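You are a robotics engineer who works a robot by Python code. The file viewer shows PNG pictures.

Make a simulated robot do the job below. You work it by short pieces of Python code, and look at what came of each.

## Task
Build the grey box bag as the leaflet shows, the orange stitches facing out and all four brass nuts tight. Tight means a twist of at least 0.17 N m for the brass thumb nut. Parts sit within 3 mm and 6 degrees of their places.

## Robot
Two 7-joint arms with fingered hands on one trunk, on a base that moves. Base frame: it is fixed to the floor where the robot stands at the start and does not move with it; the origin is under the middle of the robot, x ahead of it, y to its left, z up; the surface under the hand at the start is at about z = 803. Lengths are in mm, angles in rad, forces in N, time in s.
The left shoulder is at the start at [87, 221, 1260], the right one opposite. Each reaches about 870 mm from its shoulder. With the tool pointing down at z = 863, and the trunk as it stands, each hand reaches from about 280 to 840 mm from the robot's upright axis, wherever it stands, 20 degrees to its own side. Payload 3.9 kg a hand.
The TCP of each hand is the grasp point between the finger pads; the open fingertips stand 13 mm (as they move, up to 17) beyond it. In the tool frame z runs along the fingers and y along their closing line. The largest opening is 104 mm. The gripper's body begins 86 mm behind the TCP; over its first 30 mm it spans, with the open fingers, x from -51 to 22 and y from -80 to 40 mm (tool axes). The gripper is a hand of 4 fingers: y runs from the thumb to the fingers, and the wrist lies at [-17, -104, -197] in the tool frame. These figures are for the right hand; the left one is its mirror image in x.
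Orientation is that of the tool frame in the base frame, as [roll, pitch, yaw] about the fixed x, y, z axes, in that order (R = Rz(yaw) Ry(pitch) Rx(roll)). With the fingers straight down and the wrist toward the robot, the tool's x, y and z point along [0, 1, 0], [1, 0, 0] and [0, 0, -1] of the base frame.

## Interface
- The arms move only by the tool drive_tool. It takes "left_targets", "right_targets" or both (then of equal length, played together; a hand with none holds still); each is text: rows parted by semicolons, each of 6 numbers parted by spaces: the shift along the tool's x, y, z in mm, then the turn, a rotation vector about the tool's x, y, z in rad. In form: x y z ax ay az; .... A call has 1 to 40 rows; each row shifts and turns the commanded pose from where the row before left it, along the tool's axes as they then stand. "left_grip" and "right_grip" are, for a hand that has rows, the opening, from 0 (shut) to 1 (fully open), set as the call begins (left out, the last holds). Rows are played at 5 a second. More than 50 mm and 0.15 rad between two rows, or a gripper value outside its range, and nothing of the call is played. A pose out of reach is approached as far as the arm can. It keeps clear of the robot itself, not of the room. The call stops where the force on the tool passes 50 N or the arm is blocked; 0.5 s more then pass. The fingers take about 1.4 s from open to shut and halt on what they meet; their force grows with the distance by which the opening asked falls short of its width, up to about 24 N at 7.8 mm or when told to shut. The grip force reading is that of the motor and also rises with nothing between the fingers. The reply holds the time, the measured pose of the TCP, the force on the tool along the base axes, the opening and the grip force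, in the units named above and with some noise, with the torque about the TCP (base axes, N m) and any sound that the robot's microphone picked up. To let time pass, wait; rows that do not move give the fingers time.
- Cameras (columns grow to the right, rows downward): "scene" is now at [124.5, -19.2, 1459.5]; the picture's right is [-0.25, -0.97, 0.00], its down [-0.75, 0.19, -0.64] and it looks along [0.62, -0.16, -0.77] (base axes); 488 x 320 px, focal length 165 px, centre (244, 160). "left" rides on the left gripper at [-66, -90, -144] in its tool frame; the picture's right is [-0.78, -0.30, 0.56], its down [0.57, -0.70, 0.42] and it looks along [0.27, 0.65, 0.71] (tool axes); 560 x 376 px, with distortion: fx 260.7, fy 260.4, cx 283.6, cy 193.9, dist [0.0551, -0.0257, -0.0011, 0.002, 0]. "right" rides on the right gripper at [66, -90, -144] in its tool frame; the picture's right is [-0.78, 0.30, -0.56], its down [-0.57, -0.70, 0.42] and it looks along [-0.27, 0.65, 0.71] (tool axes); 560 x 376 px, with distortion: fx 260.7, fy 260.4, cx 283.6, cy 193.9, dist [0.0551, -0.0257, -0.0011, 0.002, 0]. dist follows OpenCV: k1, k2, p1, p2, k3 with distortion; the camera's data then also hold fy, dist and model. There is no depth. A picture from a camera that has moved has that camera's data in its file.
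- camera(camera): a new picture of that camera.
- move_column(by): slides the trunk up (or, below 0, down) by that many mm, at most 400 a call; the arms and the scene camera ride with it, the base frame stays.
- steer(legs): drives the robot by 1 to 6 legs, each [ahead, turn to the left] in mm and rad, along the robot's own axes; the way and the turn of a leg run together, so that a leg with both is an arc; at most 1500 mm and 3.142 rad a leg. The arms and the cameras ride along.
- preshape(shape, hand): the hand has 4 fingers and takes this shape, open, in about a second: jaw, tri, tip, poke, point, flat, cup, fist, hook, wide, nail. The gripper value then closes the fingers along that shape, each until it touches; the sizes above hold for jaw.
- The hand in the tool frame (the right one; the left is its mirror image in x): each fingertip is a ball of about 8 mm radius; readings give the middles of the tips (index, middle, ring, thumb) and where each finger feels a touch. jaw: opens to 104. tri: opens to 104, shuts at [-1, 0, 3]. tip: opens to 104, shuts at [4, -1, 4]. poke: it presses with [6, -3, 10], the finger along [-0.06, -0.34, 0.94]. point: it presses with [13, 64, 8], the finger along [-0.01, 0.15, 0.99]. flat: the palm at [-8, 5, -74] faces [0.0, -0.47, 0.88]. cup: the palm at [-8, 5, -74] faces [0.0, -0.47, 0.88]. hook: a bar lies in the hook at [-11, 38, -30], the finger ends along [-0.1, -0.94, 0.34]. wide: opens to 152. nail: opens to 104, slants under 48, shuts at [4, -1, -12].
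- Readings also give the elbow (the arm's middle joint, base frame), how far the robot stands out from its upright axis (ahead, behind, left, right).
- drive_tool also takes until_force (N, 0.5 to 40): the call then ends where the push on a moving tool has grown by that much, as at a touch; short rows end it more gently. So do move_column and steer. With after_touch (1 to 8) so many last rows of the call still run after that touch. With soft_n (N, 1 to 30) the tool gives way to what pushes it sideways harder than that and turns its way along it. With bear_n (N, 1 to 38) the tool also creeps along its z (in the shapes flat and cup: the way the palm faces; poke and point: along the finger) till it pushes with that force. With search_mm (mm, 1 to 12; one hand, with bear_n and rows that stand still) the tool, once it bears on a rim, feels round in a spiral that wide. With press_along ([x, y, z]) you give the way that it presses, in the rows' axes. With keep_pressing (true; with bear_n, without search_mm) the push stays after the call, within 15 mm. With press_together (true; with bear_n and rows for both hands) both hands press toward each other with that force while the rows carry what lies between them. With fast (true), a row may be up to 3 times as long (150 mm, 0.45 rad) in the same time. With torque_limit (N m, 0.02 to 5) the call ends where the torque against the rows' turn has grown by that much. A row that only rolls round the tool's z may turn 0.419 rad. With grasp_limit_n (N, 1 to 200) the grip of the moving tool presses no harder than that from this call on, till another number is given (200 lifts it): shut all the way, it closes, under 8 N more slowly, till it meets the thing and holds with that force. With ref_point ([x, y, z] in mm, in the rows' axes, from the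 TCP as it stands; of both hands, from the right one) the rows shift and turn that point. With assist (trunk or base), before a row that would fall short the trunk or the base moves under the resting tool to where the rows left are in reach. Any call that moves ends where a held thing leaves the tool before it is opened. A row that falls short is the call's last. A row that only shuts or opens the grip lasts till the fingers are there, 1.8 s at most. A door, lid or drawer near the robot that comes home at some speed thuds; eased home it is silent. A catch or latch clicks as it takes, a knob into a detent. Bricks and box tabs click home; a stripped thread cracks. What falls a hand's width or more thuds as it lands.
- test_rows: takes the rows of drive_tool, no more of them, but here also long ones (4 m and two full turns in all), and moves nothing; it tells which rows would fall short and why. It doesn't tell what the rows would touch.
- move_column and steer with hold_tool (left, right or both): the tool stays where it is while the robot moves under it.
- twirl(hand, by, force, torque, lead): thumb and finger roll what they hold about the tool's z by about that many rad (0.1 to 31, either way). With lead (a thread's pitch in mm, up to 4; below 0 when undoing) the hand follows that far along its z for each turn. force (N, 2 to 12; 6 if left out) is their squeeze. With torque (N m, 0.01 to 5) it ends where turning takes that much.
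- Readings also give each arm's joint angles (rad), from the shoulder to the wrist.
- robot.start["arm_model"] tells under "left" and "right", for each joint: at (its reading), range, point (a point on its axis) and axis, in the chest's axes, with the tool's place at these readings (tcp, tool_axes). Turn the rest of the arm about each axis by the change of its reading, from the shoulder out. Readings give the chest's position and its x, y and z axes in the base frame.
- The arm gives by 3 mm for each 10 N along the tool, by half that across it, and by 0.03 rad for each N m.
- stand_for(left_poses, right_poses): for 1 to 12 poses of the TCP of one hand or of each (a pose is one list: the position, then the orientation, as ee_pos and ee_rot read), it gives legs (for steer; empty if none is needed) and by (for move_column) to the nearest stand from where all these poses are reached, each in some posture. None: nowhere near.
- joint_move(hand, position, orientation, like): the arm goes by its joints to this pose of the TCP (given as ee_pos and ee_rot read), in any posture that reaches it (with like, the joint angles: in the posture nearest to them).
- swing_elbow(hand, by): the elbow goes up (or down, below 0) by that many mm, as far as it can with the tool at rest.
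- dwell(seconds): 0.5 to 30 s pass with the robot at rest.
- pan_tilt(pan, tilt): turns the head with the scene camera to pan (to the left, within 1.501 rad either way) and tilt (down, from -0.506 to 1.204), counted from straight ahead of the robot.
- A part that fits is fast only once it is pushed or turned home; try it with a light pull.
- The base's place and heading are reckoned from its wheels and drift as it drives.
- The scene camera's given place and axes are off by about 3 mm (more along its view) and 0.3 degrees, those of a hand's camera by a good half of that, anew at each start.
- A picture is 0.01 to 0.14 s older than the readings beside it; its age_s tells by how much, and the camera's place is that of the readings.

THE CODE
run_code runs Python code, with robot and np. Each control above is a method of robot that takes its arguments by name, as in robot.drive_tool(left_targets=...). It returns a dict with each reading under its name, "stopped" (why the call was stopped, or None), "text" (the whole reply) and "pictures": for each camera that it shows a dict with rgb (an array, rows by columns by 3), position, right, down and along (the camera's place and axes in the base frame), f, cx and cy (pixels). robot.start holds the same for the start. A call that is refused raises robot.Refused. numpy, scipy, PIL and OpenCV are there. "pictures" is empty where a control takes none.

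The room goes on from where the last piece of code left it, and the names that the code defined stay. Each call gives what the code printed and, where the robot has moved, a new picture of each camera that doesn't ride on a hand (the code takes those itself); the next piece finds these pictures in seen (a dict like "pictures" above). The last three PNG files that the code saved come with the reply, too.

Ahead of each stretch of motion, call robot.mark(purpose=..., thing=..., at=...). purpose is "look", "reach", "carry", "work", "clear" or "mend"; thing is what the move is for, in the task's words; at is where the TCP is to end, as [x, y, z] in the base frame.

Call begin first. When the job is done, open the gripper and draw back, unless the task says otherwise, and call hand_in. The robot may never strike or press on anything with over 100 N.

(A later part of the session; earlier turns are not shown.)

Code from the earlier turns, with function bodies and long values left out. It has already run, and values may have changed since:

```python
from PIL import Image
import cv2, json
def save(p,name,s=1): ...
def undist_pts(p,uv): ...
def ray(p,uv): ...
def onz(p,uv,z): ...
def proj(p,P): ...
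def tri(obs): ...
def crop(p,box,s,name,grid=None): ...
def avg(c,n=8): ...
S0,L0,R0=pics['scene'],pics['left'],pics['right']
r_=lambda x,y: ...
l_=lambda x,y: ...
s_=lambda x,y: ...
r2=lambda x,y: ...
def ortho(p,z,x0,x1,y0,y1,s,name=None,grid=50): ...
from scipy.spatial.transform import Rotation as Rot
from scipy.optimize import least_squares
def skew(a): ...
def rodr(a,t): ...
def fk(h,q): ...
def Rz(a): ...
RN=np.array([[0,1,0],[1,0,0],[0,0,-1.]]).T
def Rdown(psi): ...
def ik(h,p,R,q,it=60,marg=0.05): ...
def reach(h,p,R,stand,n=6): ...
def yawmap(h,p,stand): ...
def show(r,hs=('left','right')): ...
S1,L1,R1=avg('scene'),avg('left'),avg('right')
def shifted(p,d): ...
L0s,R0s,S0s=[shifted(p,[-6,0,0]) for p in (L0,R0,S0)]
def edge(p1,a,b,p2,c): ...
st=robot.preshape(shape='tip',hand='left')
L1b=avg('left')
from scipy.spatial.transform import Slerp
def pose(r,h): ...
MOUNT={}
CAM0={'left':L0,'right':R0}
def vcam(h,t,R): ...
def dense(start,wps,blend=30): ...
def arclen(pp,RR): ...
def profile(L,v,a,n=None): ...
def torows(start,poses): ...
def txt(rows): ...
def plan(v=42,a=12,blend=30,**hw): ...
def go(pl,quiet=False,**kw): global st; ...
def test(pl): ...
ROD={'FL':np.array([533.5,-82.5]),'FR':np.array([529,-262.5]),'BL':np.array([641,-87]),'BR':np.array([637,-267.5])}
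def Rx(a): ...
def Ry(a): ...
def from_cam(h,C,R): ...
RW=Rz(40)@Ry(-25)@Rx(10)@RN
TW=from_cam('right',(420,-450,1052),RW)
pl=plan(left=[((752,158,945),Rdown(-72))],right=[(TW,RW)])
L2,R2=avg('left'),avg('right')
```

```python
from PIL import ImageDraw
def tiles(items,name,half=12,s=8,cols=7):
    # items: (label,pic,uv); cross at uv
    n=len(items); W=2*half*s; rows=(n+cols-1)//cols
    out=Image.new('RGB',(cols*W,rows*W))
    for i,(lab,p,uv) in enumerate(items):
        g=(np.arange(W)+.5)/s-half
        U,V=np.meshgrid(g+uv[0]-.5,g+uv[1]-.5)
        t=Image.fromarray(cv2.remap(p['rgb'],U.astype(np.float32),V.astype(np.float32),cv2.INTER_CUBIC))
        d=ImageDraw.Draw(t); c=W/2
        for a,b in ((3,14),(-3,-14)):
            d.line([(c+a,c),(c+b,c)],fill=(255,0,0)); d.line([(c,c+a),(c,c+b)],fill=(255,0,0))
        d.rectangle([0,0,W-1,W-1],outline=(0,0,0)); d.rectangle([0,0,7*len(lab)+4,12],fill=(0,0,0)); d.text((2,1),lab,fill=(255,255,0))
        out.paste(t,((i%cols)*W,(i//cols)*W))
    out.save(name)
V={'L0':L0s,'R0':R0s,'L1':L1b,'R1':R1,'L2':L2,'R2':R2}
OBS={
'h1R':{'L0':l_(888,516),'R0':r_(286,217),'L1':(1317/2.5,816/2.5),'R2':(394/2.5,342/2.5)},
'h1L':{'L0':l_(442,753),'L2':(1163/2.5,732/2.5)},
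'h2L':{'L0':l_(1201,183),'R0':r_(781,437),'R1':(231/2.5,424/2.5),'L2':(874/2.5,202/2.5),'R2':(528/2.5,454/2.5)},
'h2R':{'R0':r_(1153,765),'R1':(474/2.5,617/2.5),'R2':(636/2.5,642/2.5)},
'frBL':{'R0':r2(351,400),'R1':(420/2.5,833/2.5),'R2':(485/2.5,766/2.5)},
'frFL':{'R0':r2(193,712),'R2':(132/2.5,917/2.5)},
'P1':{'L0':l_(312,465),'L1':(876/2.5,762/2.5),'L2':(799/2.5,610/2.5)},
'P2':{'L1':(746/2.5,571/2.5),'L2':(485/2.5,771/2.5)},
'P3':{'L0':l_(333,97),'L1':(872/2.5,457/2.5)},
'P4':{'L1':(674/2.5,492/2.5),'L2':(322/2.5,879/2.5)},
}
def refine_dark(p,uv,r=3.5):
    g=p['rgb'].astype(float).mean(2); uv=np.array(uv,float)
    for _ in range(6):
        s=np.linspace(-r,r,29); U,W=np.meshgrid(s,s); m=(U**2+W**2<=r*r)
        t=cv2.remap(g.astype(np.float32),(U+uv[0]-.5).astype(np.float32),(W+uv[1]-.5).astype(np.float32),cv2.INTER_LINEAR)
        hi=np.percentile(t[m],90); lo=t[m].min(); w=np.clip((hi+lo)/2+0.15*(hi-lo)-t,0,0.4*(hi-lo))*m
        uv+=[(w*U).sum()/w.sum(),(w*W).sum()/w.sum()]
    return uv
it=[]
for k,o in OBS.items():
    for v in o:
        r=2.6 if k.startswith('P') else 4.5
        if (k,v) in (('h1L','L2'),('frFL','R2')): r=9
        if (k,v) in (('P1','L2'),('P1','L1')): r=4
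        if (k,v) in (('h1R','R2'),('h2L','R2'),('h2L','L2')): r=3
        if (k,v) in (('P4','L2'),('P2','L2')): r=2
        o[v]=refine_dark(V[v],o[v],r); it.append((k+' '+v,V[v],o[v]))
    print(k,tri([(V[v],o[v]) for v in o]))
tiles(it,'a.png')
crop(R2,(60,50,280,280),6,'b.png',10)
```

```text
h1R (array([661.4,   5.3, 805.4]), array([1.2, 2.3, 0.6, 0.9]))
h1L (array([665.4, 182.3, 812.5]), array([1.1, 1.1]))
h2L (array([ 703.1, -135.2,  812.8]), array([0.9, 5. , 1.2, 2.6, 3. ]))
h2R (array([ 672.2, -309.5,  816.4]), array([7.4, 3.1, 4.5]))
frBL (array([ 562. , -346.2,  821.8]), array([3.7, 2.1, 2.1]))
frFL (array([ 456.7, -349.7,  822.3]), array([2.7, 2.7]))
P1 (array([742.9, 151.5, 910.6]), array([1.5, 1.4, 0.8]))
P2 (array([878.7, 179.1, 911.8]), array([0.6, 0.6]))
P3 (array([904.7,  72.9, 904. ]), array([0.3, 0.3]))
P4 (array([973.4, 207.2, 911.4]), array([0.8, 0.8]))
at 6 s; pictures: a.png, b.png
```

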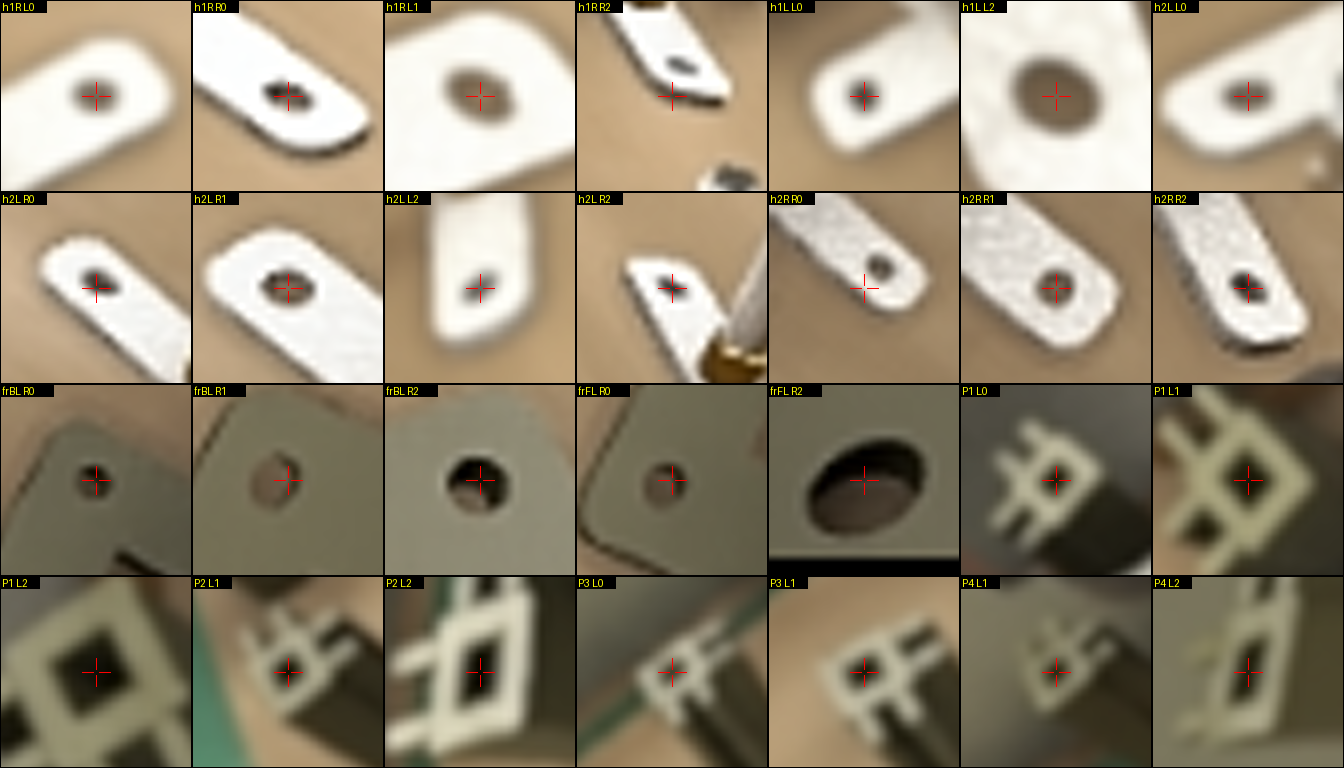

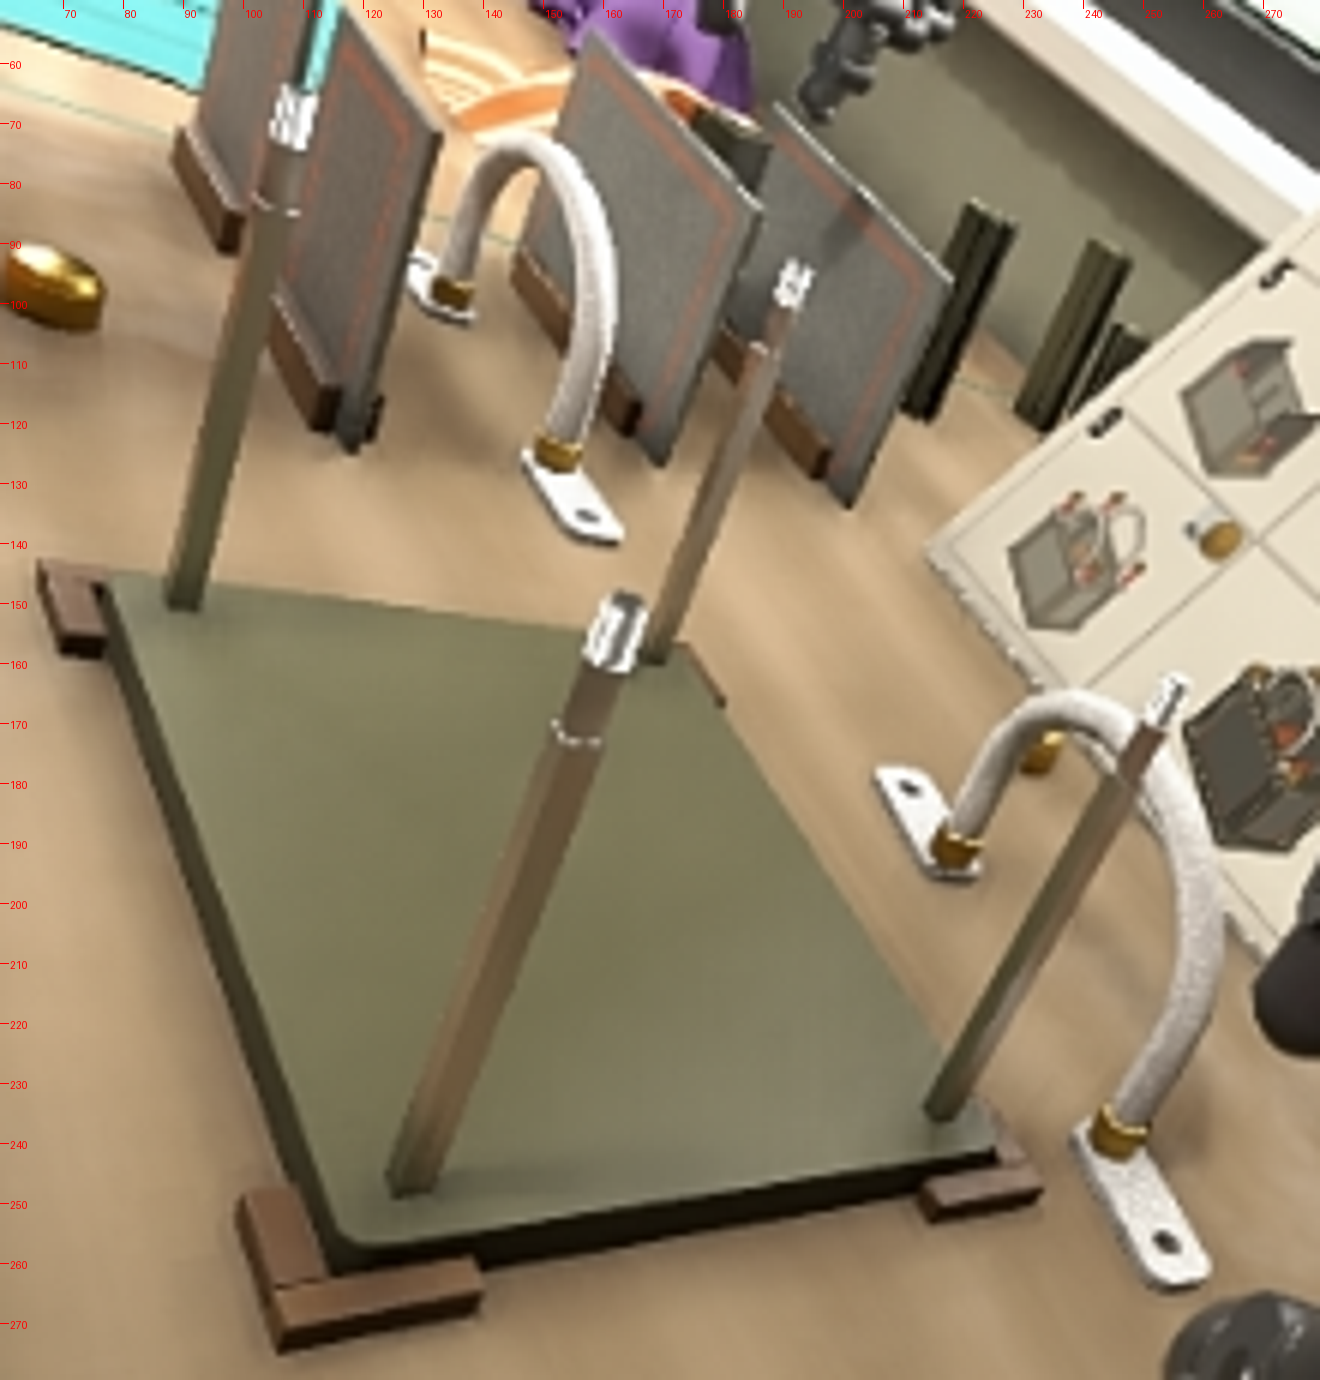

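```python
OBS['h1R']['R2']=OBS['h1R']['R2']+[1.1,-3.8]
OBS['h2R']['R0']=OBS['h2R']['R0']+[2.0,-2.6]
OBS['frBL']['R0']+=[-0.3,0.1]; OBS['frBL']['R1']+=[-1.6,0.1]; OBS['frBL']['R2']+=[-0.4,0.6]
OBS['frFL']['R0']+=[-0.9,0.5]; OBS['frFL']['R2']+=[0.2,0.7]; OBS['h2L']['R0']+=[0.3,-0.6]
q_=lambda x,y:(60+x/6,50+y/6)
OBS.update({
'FLt':{'R0':r_(169,311),'R2':q_(298,92)},
'FRt':{'R0':r_(937,833),'R1':(210/2.5,824/2.5),'R2':q_(626,600)},
'BLt':{'R0':r_(563,128),'L0':l_(1265,177),'R2':q_(799,265)},
'BRt':{'R0':r_(1143,581),'R1':(420/2.5,569/2.5),'R2':q_(1175,680)},
'FLf':{'R0':r_(222,628),'R2':q_(184,603),'L2':(1261/2.5,40/2.5)},
'FRf':{'R0':r_(818,1002),'R2':q_(410,1186)},
'BLf':{'R0':r_(535,430),'L0':l_(1237,388),'R1':(38/2.5,445/2.5),'R2':q_(652,657),'L2':(1000/2.5,175/2.5)},
'BRf':{'R0':r_(1009,769),'R1':(368/2.5,640/2.5),'R2':q_(939,1112)},
'W2R':{'L0':l_(483,234),'L1':(1001/2.5,590/2.5),'L2':(689/2.5,421/2.5),'R2':q_(952,283)},
'W2L':{'L0':l_(150,463),'L1':(749/2.5,728/2.5),'L2':(682/2.5,865/2.5),'R2':q_(776,103)},
'W1R':{'L0':l_(583,383),'L1':(1103/2.5,735/2.5),'L2':(854/2.5,344/2.5),'R2':q_(756,210)},
'W1L':{'L0':l_(200,623),'L2':(946/2.5,857/2.5),'R2':q_(592,28)},
'S1R':{'L0':l_(918,617),'L2':(1176/2.5,108/2.5),'R2':q_(436,133)},
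'S1L':{'L0':l_(602,773),'L2':(1321/2.5,322/2.5)},
'lfTL':{'L0':(210+395/6,10+88/6),'L1':(786/2.5,156/2.5),'L2':(50/2.5,288/2.5),'R2':(774/2.5,146/2.5)},
'lfTR':{'R0':(100+1410/5,293/5),'R1':(942/2.5,236/2.5),'R2':(1197/2.5,397/2.5)},
})
tiles([(k+' '+v,V[v],OBS[k][v]) for k in list(OBS)[10:] for v in OBS[k]],'a.png',half=10,s=8,cols=9)
```

```text
at 6 s; pictures: a.png
```

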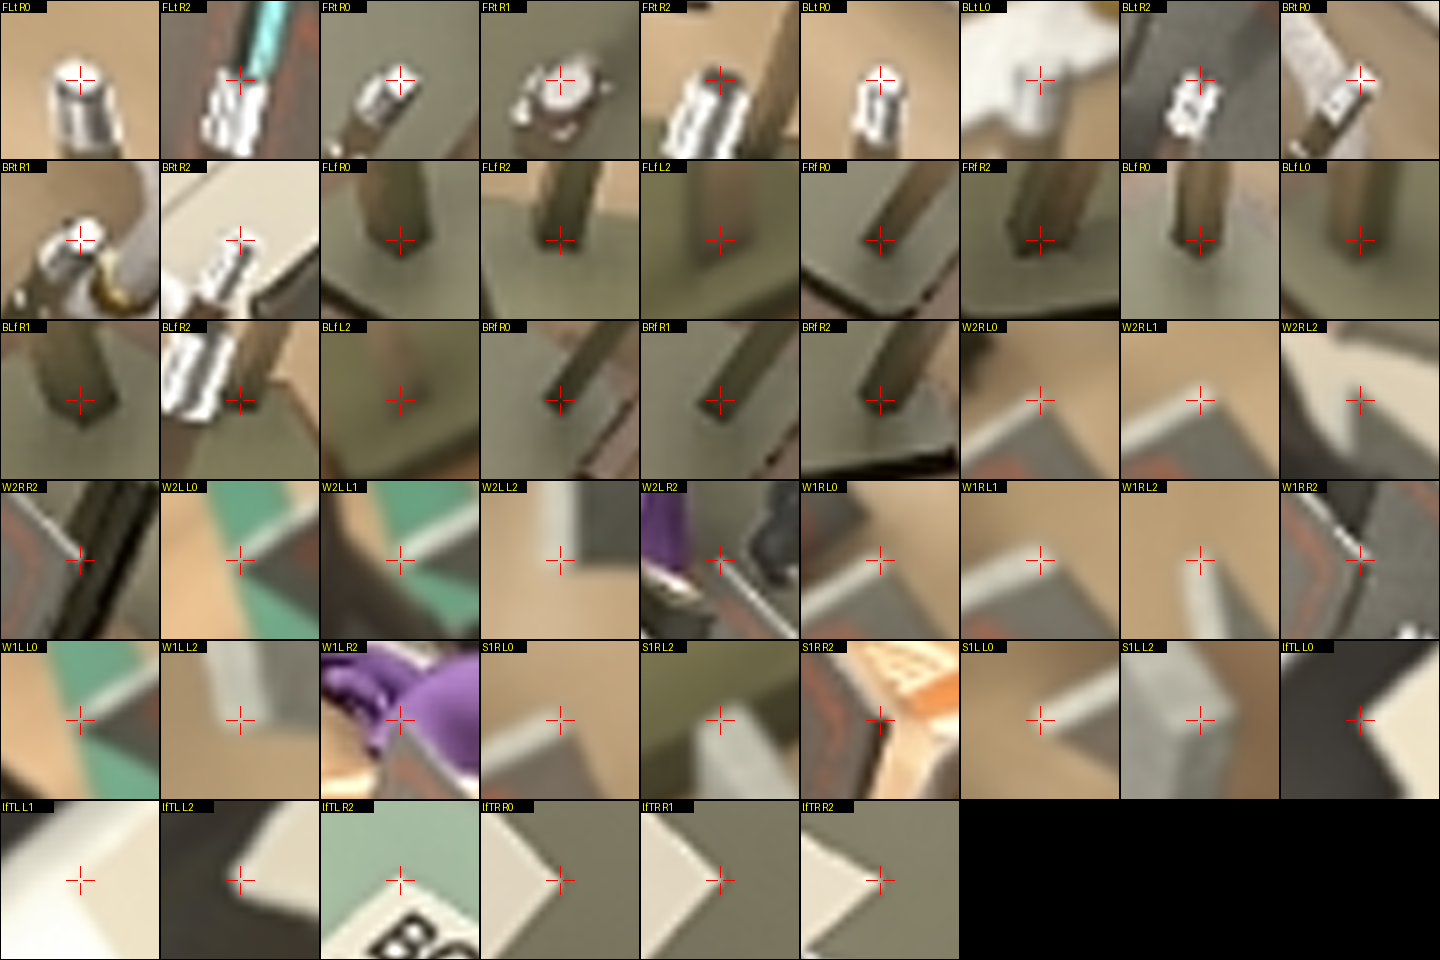

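```python
OBS['FRt']['R1']=np.array(OBS['FRt']['R1'])+[0.6,0.6]; OBS['BRt']['R1']=np.array(OBS['BRt']['R1'])+[0.8,-0.7]
OBS['lfTL']['L1']=np.array(OBS['lfTL']['L1'])+[-1,0.3]; OBS['lfTL']['L2']=np.array(OBS['lfTL']['L2'])+[-1.2,0]
OBS['S1R']['L0']=np.array(OBS['S1R']['L0'])+[0.4,0]
EPOCH={'L0':0,'R0':0}
def corr(p,c,extra=None,base=None):
    q=dict(p); Rc=np.stack([p['right'],p['down'],p['along']],1)
    U,_,Vt=np.linalg.svd(Rc); Rc=U@Vt
    pos=p['position']+Rc@c[:3]; Rc=Rc@Rot.from_rotvec(c[3:6]).as_matrix()
    if extra is not None: pos=pos+extra[:3]; Rc=Rot.from_rotvec(extra[3:]).as_matrix()@Rc
    if base is not None:
        Rb=Rot.from_rotvec([0,0,base[2]]).as_matrix(); pos=Rb@pos+[base[0],base[1],0]; Rc=Rb@Rc
    q['position']=pos; q['right'],q['down'],q['along']=Rc.T
    return q
PT={}; CC={'L':np.zeros(6),'R':np.zeros(6)}; VC={}
CONS=[]  # functions of the points -> residuals
def BA(verbose=True):
    keys=[k for k in OBS if len(OBS[k])>=2]; views=list(V)
    for k in keys:
        if k not in PT: PT[k]=tri([(V[v],OBS[k][v]) for v in OBS[k]])[0]
    sc=np.array([1,1,1,.001,.001,.001])
    x0=np.r_[CC['L']/sc,CC['R']/sc,np.zeros(3),np.zeros(6*len(views)),np.concatenate([PT[k] for k in keys])]
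    byv={v:[(i,OBS[k][v]) for i,k in enumerate(keys) if v in OBS[k]] for v in views}
    def unpack(x):
        c={'L':x[:6]*sc,'R':x[6:12]*sc}; b=x[12:15]*[1,1,.001]; e=x[15:15+6*len(views)].reshape(-1,6)*sc; P=x[15+6*len(views):].reshape(-1,3)
        cams={v:corr(V[v],c[v[0]],e[i],b if EPOCH.get(v,1)==0 else None) for i,v in enumerate(views)}
        return c,b,e,P,cams
    def f(x):
        c,b,e,P,cams=unpack(x); r=[]
        for v in views:
            if byv[v]: r.append(((proj(cams[v],P[[i for i,_ in byv[v]]])-np.array([u for _,u in byv[v]]))/0.45).ravel())
        r+= [x[:12]/np.tile([1.5,1.5,2.5,3,3,3],2),x[12:15]/[8,8,8],(x[15:15+6*len(views)].reshape(-1,6)/[.4,.4,.4,.8,.8,.8]).ravel()]
        D=dict(zip(keys,P))
        for g in CONS: r.append(np.atleast_1d(g(D)))
        return np.concatenate(r)
    s=least_squares(f,x0,loss='soft_l1',f_scale=2,max_nfev=30)
    c,b,e,P,cams=unpack(s.x); CC.update(c); VC.update(cams); PT.update(zip(keys,P))
    if verbose:
        print('cost',round(s.cost,1),'L',s.x[:6],'R',s.x[6:12],'base',s.x[12:15])
        for i,v in enumerate(views): print(v,e[i]/sc)
        for k in keys: print(k,PT[k],{v:round(float(np.linalg.norm(proj(cams[v],PT[k])[0]-OBS[k][v])),1) for v in OBS[k]})
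CONS.append(lambda D: np.concatenate([(D[k+'t'][:2]-D[k+'f'][:2])/0.4 for k in ROD]))
CONS.append(lambda D: np.array([D[k+e][2]-D['FR'+e][2] for k in ('FL','BL','BR') for e in 'tf'])/0.4)
CONS.append(lambda D: np.array([D[k][2]-D['P1'][2] for k in ('P2','P3','P4')]+[D[k][2]-D['h1R'][2] for k in ('h1L','h2L','h2R')]+[D[k][2]-D['W1R'][2] for k in ('W1L','W2L','W2R')])/0.5)
BA()
```

```text
cost 39.7 L [-0.2 -0.  -1.2 -1.   1.2  2.1] R [-0.6 -0.5 -2.6  2.2 -0.3  7.4] base [ 3.6  0.9 -0.1]
L0 [-0.1  0.2  0.   0.7  0.1 -0.1]
R0 [ 0.1 -0.2  0.2 -0.2 -0.3 -0.1]
L1 [-0.1 -0.1 -0.  -0.6  0.1  0.3]
R1 [ 0.1  0.3  0.1  0.4 -0.5  0.1]
L2 [ 0.  -0.1  0.  -0.1  0.1 -0.3]
R2 [-0.  -0.  -0.4 -0.3  0.6 -0. ]
h1R [660.    6.2 816.1] {'L0': 0.2, 'R0': 0.2, 'L1': 0.1, 'R2': 0.2}
h1L [665.7 183.1 816.1] {'L0': 0.2, 'L2': 0.1}
h2L [ 703.7 -132.3  815.9] {'L0': 0.2, 'R0': 0.3, 'R1': 0.4, 'L2': 0.3, 'R2': 0.3}
h2R [ 676.8 -306.5  816.2] {'R0': 0.1, 'R1': 0.2, 'R2': 0.2}
frBL [ 563.5 -342.6  818.4] {'R0': 0.2, 'R1': 0.1, 'R2': 0.1}
frFL [ 457.5 -346.3  817.9] {'R0': 0.1, 'R2': 0.1}
P1 [742.4 151.7 912.2] {'L0': 0.2, 'L1': 0.1, 'L2': 0.1}
P2 [878.1 179.2 912.1] {'L1': 0.0, 'L2': 0.0}
P3 [897.6  72.4 912.2] {'L0': 0.2, 'L1': 0.2}
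P4 [972.3 207.1 912.1] {'L1': 0.1, 'L2': 0.1}
FLt [532.8 -84.3 943.6] {'R0': 0.2, 'R2': 0.2}
FRt [ 526.7 -260.   943.5] {'R0': 0.1, 'R1': 0.1, 'R2': 0.3}
BLt [639.2 -87.3 943.3] {'R0': 0.1, 'L0': 0.6, 'R2': 0.1}
BRt [ 632.6 -264.   943.5] {'R0': 0.3, 'R1': 0.5, 'R2': 0.3}
FLf [532.8 -84.3 825.2] {'R0': 0.1, 'R2': 0.6, 'L2': 0.3}
FRf [ 526.7 -260.2  825. ] {'R0': 0.6, 'R2': 0.7}
BLf [639.5 -87.7 825.1] {'R0': 0.4, 'L0': 0.7, 'R1': 0.2, 'R2': 0.3, 'L2': 0.9}
BRf [ 632.6 -263.9  825.1] {'R0': 0.2, 'R1': 0.2, 'R2': 0.3}
W2R [784.3  56.9 910.9] {'L0': 0.5, 'L1': 0.6, 'L2': 1.9, 'R2': 0.8}
W2L [789.6 214.7 911.6] {'L0': 0.9, 'L1': 0.7, 'L2': 0.1, 'R2': 0.3}
W1R [709.   59.1 911.4] {'L0': 0.5, 'L1': 0.3, 'L2': 0.4, 'R2': 0.5}
W1L [715.1 217.4 911.2] {'L0': 0.7, 'L2': 0.2, 'R2': 0.1}
S1R [600.1  26.9 911.3] {'L0': 0.1, 'L2': 0.0, 'R2': 0.1}
S1L [603.5 116.  912. ] {'L0': 0.0, 'L2': 0.0}
lfTL [ 950.4   21.  1078.4] {'L0': 1.0, 'L1': 1.4, 'L2': 0.2, 'R2': 0.2}
lfTR [ 930.8 -399.7 1077.9] {'R0': 0.2, 'R1': 0.1, 'R2': 0.1}
at 6 s; pictures: none, as the robot has not moved
```

```python
def cam(h,n=8):
    p=avg(h,n); q=corr(p,CC[h[0].upper()]); q['raw']=p; return q
ortho(VC['L2'],912.2,720,770,128,178,16,'a.png',10)
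ims=[ortho(VC['L1'],912.2,PT[k][0]-25,PT[k][0]+25,PT[k][1]-25,PT[k][1]+25,8,None,10) for k in ('P1','P2','P3','P4')]+[ortho(VC['L2'],912.2,PT[k][0]-25,PT[k][0]+25,PT[k][1]-25,PT[k][1]+25,8,None,10) for k in ('P2','P4')]
def mont(ims,name,cols=3):
    w=max(i.width for i in ims); h=max(i.height for i in ims)
    o=Image.new('RGB',(w*cols,h*((len(ims)+cols-1)//cols)))
    for i,m in enumerate(ims): o.paste(m,((i%cols)*w,(i//cols)*h))
    o.save(name)
mont(ims,'b.png')
def tcp_from(h,p):
    Rc=np.stack([p['right'],p['down'],p['along']],1); U,_,Vt=np.linalg.svd(Rc); R=U@Vt@MOUNT[h][1].T
    return p['position']-R@MOUNT[h][0],R
print(tcp_from('left',L2)[0],Rot.from_matrix(tcp_from('left',L2)[1]).as_euler('xyz',degrees=True))
print([robot.camera(camera='left')['pictures']['left']['position'] for _ in range(4)])
```

```text
[753.4 158.6 941.5] [179.8  -0.1  17.8]
[array([ 662.9,  224.2, 1085.3]), array([ 662.9,  224.2, 1085.3]), array([ 662.9,  224.2, 1085.3]), array([ 662.9,  224.2, 1085.3])]
at 6 s; pictures: a.png, b.png
```

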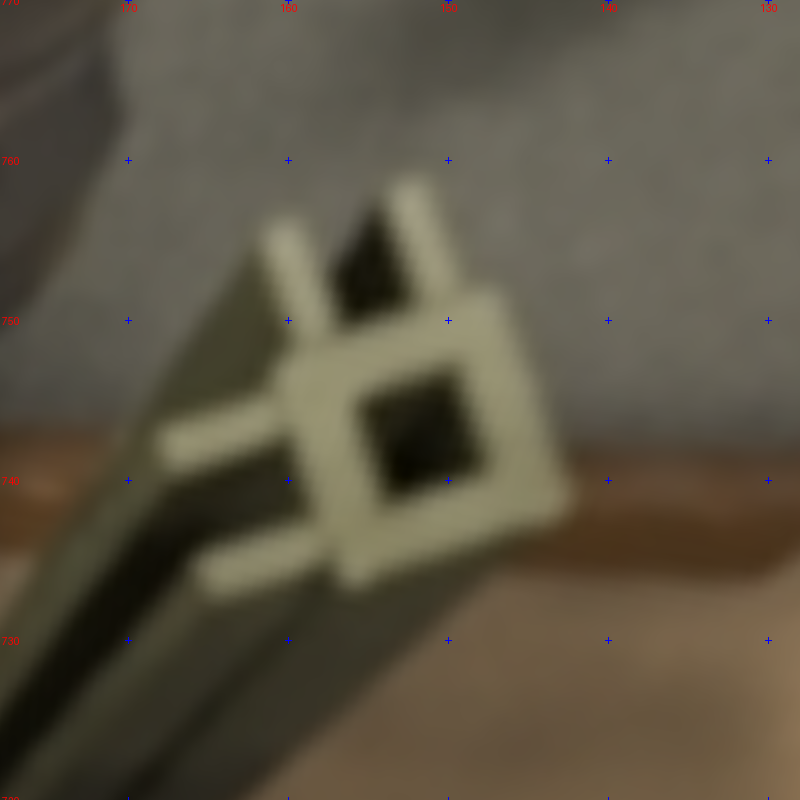

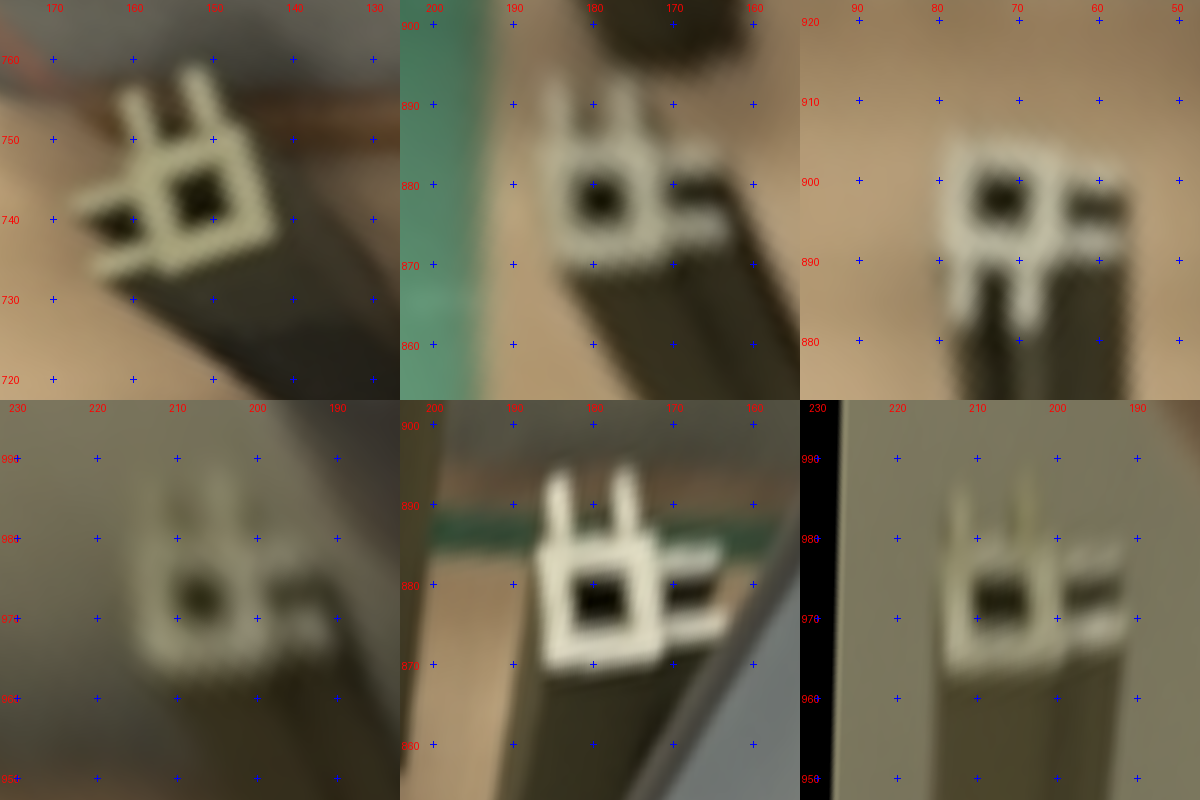

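```python
MOUNT['left']=(np.array([-66,-90,-144.]),MOUNT['left'][1]); MOUNT['right']=(np.array([66,-90,-144.]),MOUNT['right'][1])
def overlay(p,box,s,name=None,lines=(),pts=(),balls=(),grid=None):
    im=Image.fromarray(p['rgb']).crop(box); im=im.resize((int(im.width*s),int(im.height*s)),Image.BICUBIC); d=ImageDraw.Draw(im)
    T=lambda P:[tuple(x) for x in (proj(p,P)-box[:2])*s]
    for L in lines:
        col=(0,255,255)
        if isinstance(L,tuple): L,col=L
        L=np.array(L,float); Q=np.concatenate([np.linspace(L[i],L[i+1],6) for i in range(len(L)-1)]); d.line(T(Q),fill=col)
    for P in pts:
        x,y=T(P)[0]; d.line([(x-6,y),(x+6,y)],fill=(255,0,0)); d.line([(x,y-6),(x,y+6)],fill=(255,0,0))
    for c,r in balls:
        v=c-p['position']; v/=np.linalg.norm(v); a=np.cross(v,[.3,.5,1]); a/=np.linalg.norm(a); b=np.cross(v,a); t=np.linspace(0,2*np.pi,40)
        d.line(T(c+r*(np.cos(t)[:,None]*a+np.sin(t)[:,None]*b)),fill=(0,255,0))
    if grid:
        for u in range((box[0]//grid+1)*grid,box[2],grid):
            x=(u-box[0])*s; d.line([(x,0),(x,8)],fill=(255,0,0)); d.text((x+2,8),str(u),fill=(255,0,0))
        for v in range((box[1]//grid+1)*grid,box[3],grid):
            y=(v-box[1])*s; d.line([(0,y),(8,y)],fill=(255,0,0)); d.text((10,y-4),str(v),fill=(255,0,0))
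    if name: im.save(name)
    return im
def tips(h,r=None):
    r=r or st; t,R=pose(r,h); return np.array(r[h+'_fingertips'])@R.T+t
mont([overlay(VC['L2'],(220,150,360,340),5,balls=[(c,8) for c in tips('left')]),overlay(VC['R2'],(220,150,360,340),5,balls=[(c,8) for c in tips('right')])],'a.png',2)
overlay(VC['R2'],(150,0,250,100),8,'b.png',balls=[(c,8) for c in tips('left')])
for h,p in (('left',L2),('right',R2)):
    t,R=pose(st,h); print(R.T@(p['position']-t))
```

```text
[ -64.6  -89.8 -144. ]
[  66.6  -89.7 -144.5]
at 6 s; pictures: a.png, b.png
```

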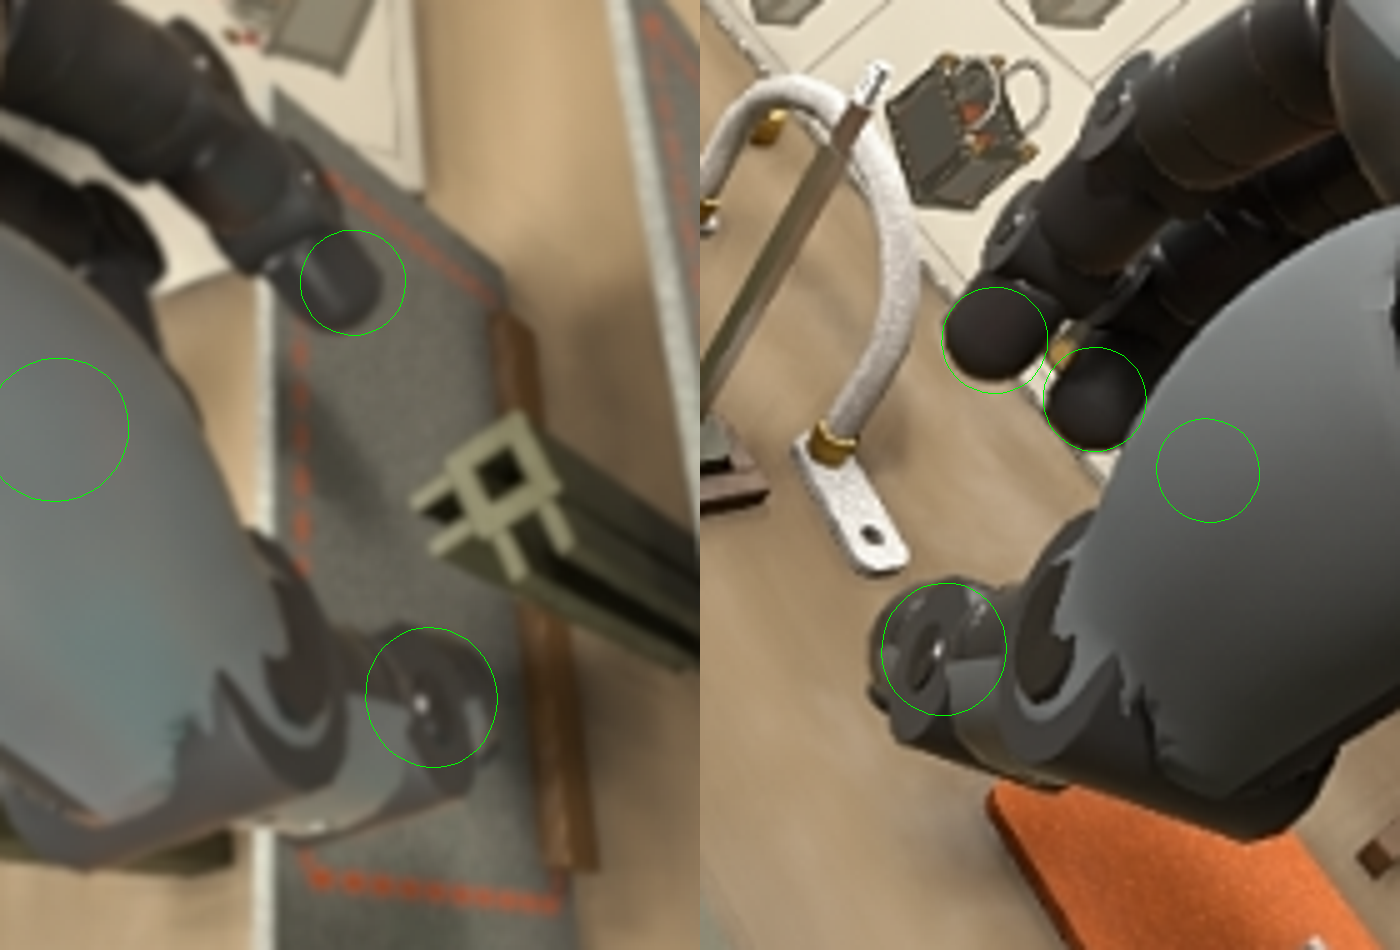

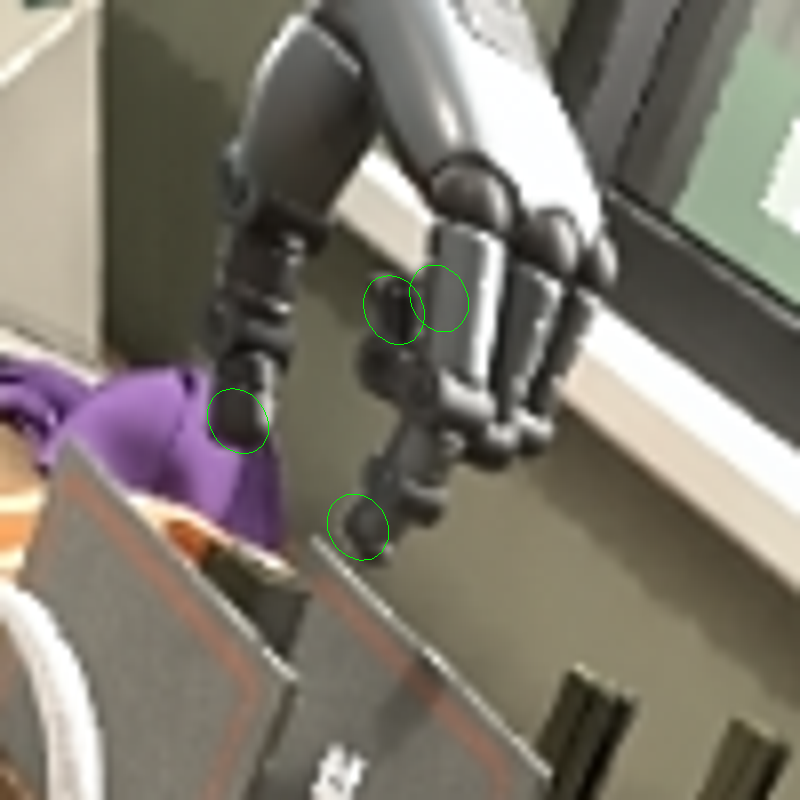

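```python
def uvec(a): return np.array([np.cos(np.radians(a)),np.sin(np.radians(a)),0])
PIN=np.array([-4.3,-1,3.5])
c=np.r_[PT['P1'][:2],895]+4*uvec(109.5); R=Rdown(-59); t=c-R@PIN; print(t)
robot.mark(purpose='reach',thing='corner post',at=t.tolist())
go(plan(left=[(t+[0,0,32],R),(t,R)],v=22,a=10,blend=6),left_grip=0.38)
print(st['left_fingertips'],tips('left'))
L3=cam('left'); print(tcp_from('left',L3['raw'])[0])
def post_lines(Tp,Rp,L=99):
    # frame: origin at bore top, x,y along the two channels, z up
    o=np.array([[-7.5,-7.5],[7.5,-7.5],[7.5,-5.5],[15.5,-5.5],[15.5,-3],[7.5,-3],[7.5,3],[15.5,3],[15.5,5.5],[7.5,5.5],[7.5,7.5],[5.5,7.5],[5.5,15.5],[3,15.5],[3,7.5],[-3,7.5],[-3,15.5],[-5.5,15.5],[-5.5,7.5],[-7.5,7.5],[-7.5,-7.5]])
    b=np.array([[-3.5,-3.5],[3.5,-3.5],[3.5,3.5],[-3.5,3.5],[-3.5,-3.5]])
    W=lambda a,z:np.c_[a,np.full(len(a),z)]@Rp.T+Tp
    return [W(o,0),W(b,0),(W(o,-L),(255,255,0))]
overlay(L3,(220,150,400,340),6,'a.png',lines=post_lines(PT['P1'],Rz(19.5)),balls=[(c,8) for c in tips('left')[[0,3]]])
```

```text
[745.3 156.8 898.5]
t 7.7 stopped None
left [745.2 157.3 899.8] [-3.139, 0.002, 0.542] F [ 0.5 -0.3  0.3] M [0.0, 0.01, 0.03] w 39.7 g 0.1
left joints allow a turn about the tool's z of: [2.618, -2.793]
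[[-9.2, 26.7, 3.9], [10.6, -2.7, -45.8], [29.9, -7.2, -54.6], [1.0, -28.4, 2.0]] [[751.1 129.7 895.8]
 [753.  165.  945.6]
 [767.3 178.8 954.4]
 [731.4 182.1 897.9]]
[745.7 156.2 902. ]
at 8 s; pictures: scene, a.png
```

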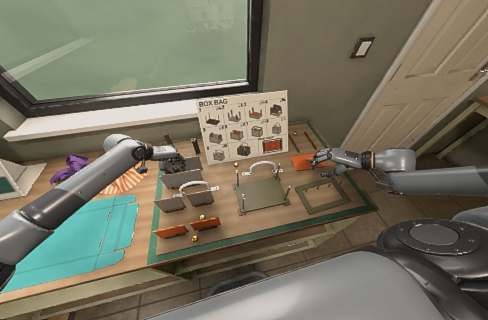

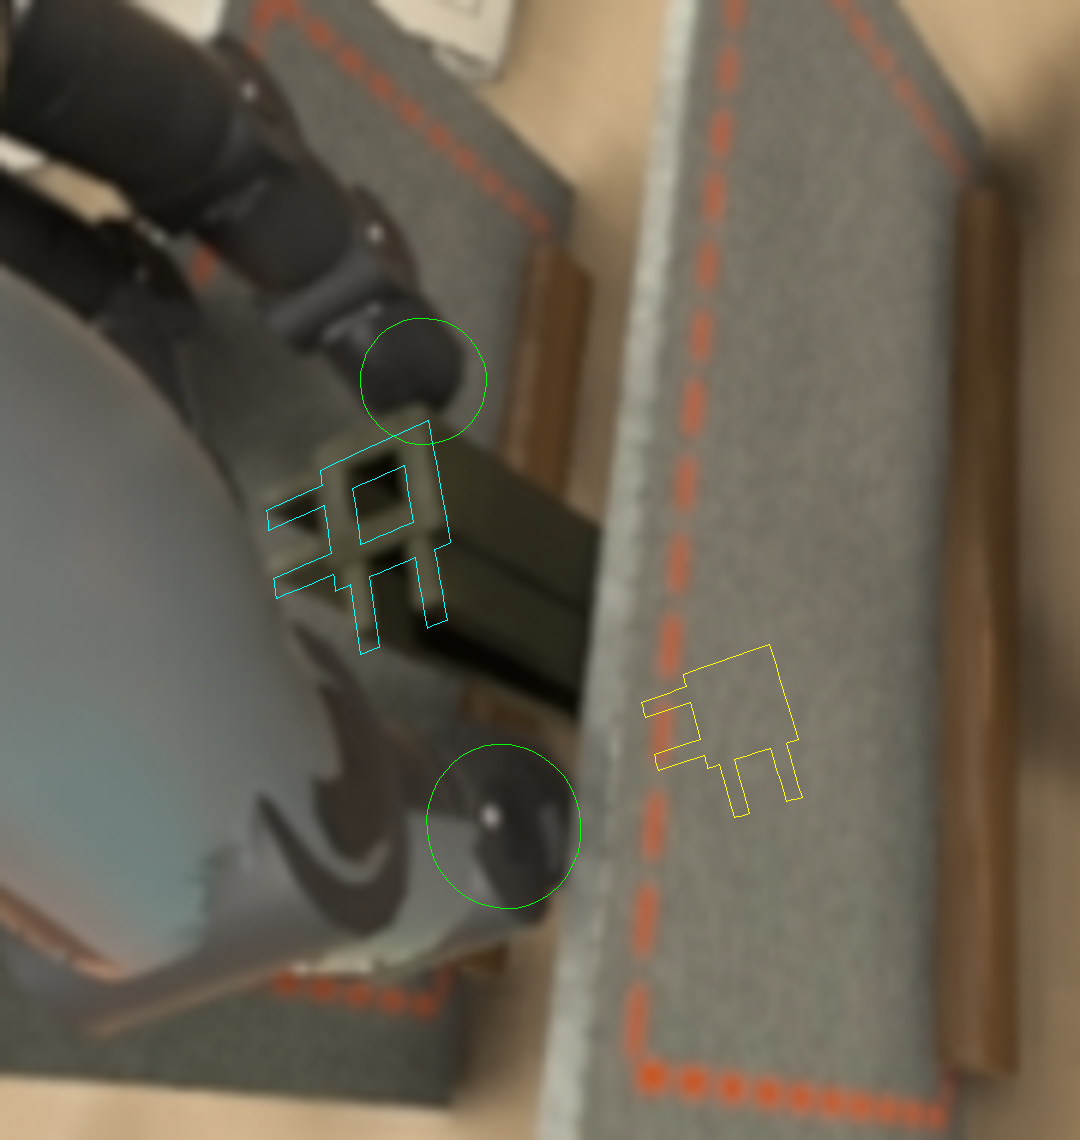

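```python
EE={'L0':([594.9,118.2,1108.6],[-3.141,0.002,1.572]),'R0':([455.8,-332.3,1082.2],[-3.139,0.0,1.571]),
'L1':([740.3,118.4,1109.0],[-3.141,0.002,1.572]),'R1':([604.3,-332.8,1081.8],[-3.137,0.0,1.571]),
'L2':([752.5,158.1,941.8],[3.138,-0.003,0.311]),'R2':([556.6,-386.6,952.3],[2.701,-0.16,2.341]),
'L3':(st['left_ee_pos'],st['left_ee_rot'])}
R3=cam('right'); EE['R3']=(st['right_ee_pos'],st['right_ee_rot'])
RAW={'L0':L0,'R0':R0,'L1':L1b,'R1':R1,'L2':L2,'R2':R2,'L3':L3['raw'],'R3':R3['raw']}
acc={'L':[],'R':[]}
for v,(t,e) in EE.items():
    R=Rot.from_euler('xyz',e).as_matrix(); p=RAW[v]; Rc=np.stack([p['right'],p['down'],p['along']],1)
    h='left' if v[0]=='L' else 'right'
    acc[v[0]].append(R.T@Rc)
    print(v,R.T@(p['position']-t),Rot.from_matrix(MOUNT[h][1].T@R.T@Rc).as_rotvec()*1000)
print(R2['position'],R3['raw']['position'],EE['R3'])
print(np.abs(R2['rgb'].astype(float)-R3['rgb'])[150:,:200].mean(), cv2.phaseCorrelate(R2['rgb'][100:,:220].mean(2),R3['rgb'][100:,:220].mean(2)))
```

```text
L0 [ -65.8  -89.6 -144.3] [ 0. -0.  0.]
R0 [  64.5  -89.6 -143. ] [ 0. -0. -0.]
L1 [ -65.3  -89.8 -144. ] [ 1.7 -1.6  0.3]
R1 [  64.9  -91.1 -141.9] [0.3 1.7 0. ]
L2 [ -64.6  -89.8 -144. ] [0.6 0.7 0. ]
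R2 [  66.6  -89.7 -144.5] [-0.   0.6 -3.3]
L3 [ -66.2  -89.2 -145.9] [ 1.8 -1.9 -1.2]
R3 [  66.3  -89.9 -144.5] [ 1.6  0.5 -1.6]
[ 418.6 -449.4 1054.2] [ 418.6 -449.4 1054.1] ([556.6, -386.7, 952.2], [2.703, -0.158, 2.34])
4.684675516224189 ((0.5123166017739891, 0.02176012496806834), 0.9762424678755368)
at 8 s; pictures: none, as the robot has not moved
```

```python
for h in ('left','right'):
    M=np.mean(acc[h[0].upper()],0); U,_,Vt=np.linalg.svd(M); MOUNT[h]=(MOUNT[h][0],U@Vt)
def eecam(v):
    h='left' if v[0]=='L' else 'right'; t,e=EE[v]
    q=vcam(h,np.array(t,float),Rot.from_euler('xyz',e).as_matrix()); q['rgb']=RAW[v]['rgb']
    return shifted(q,[-6,0,0]) if EPOCH.get(v,1)==0 else q
OBS['P1']['L3']=refine_dark(L3,(220+375/6,150+485/6),4.5)
save(L3,'a.png',2.5)
tiles([(k,L3,proj(L3,PT[k])[0]) for k in PT if np.all(proj(L3,PT[k])[0]>0) and np.all(proj(L3,PT[k])[0]<[560,376])]+[('P1o',L3,OBS['P1']['L3'])],'b.png',half=12,s=8)
```

```text
at 8 s; pictures: a.png, b.png
```

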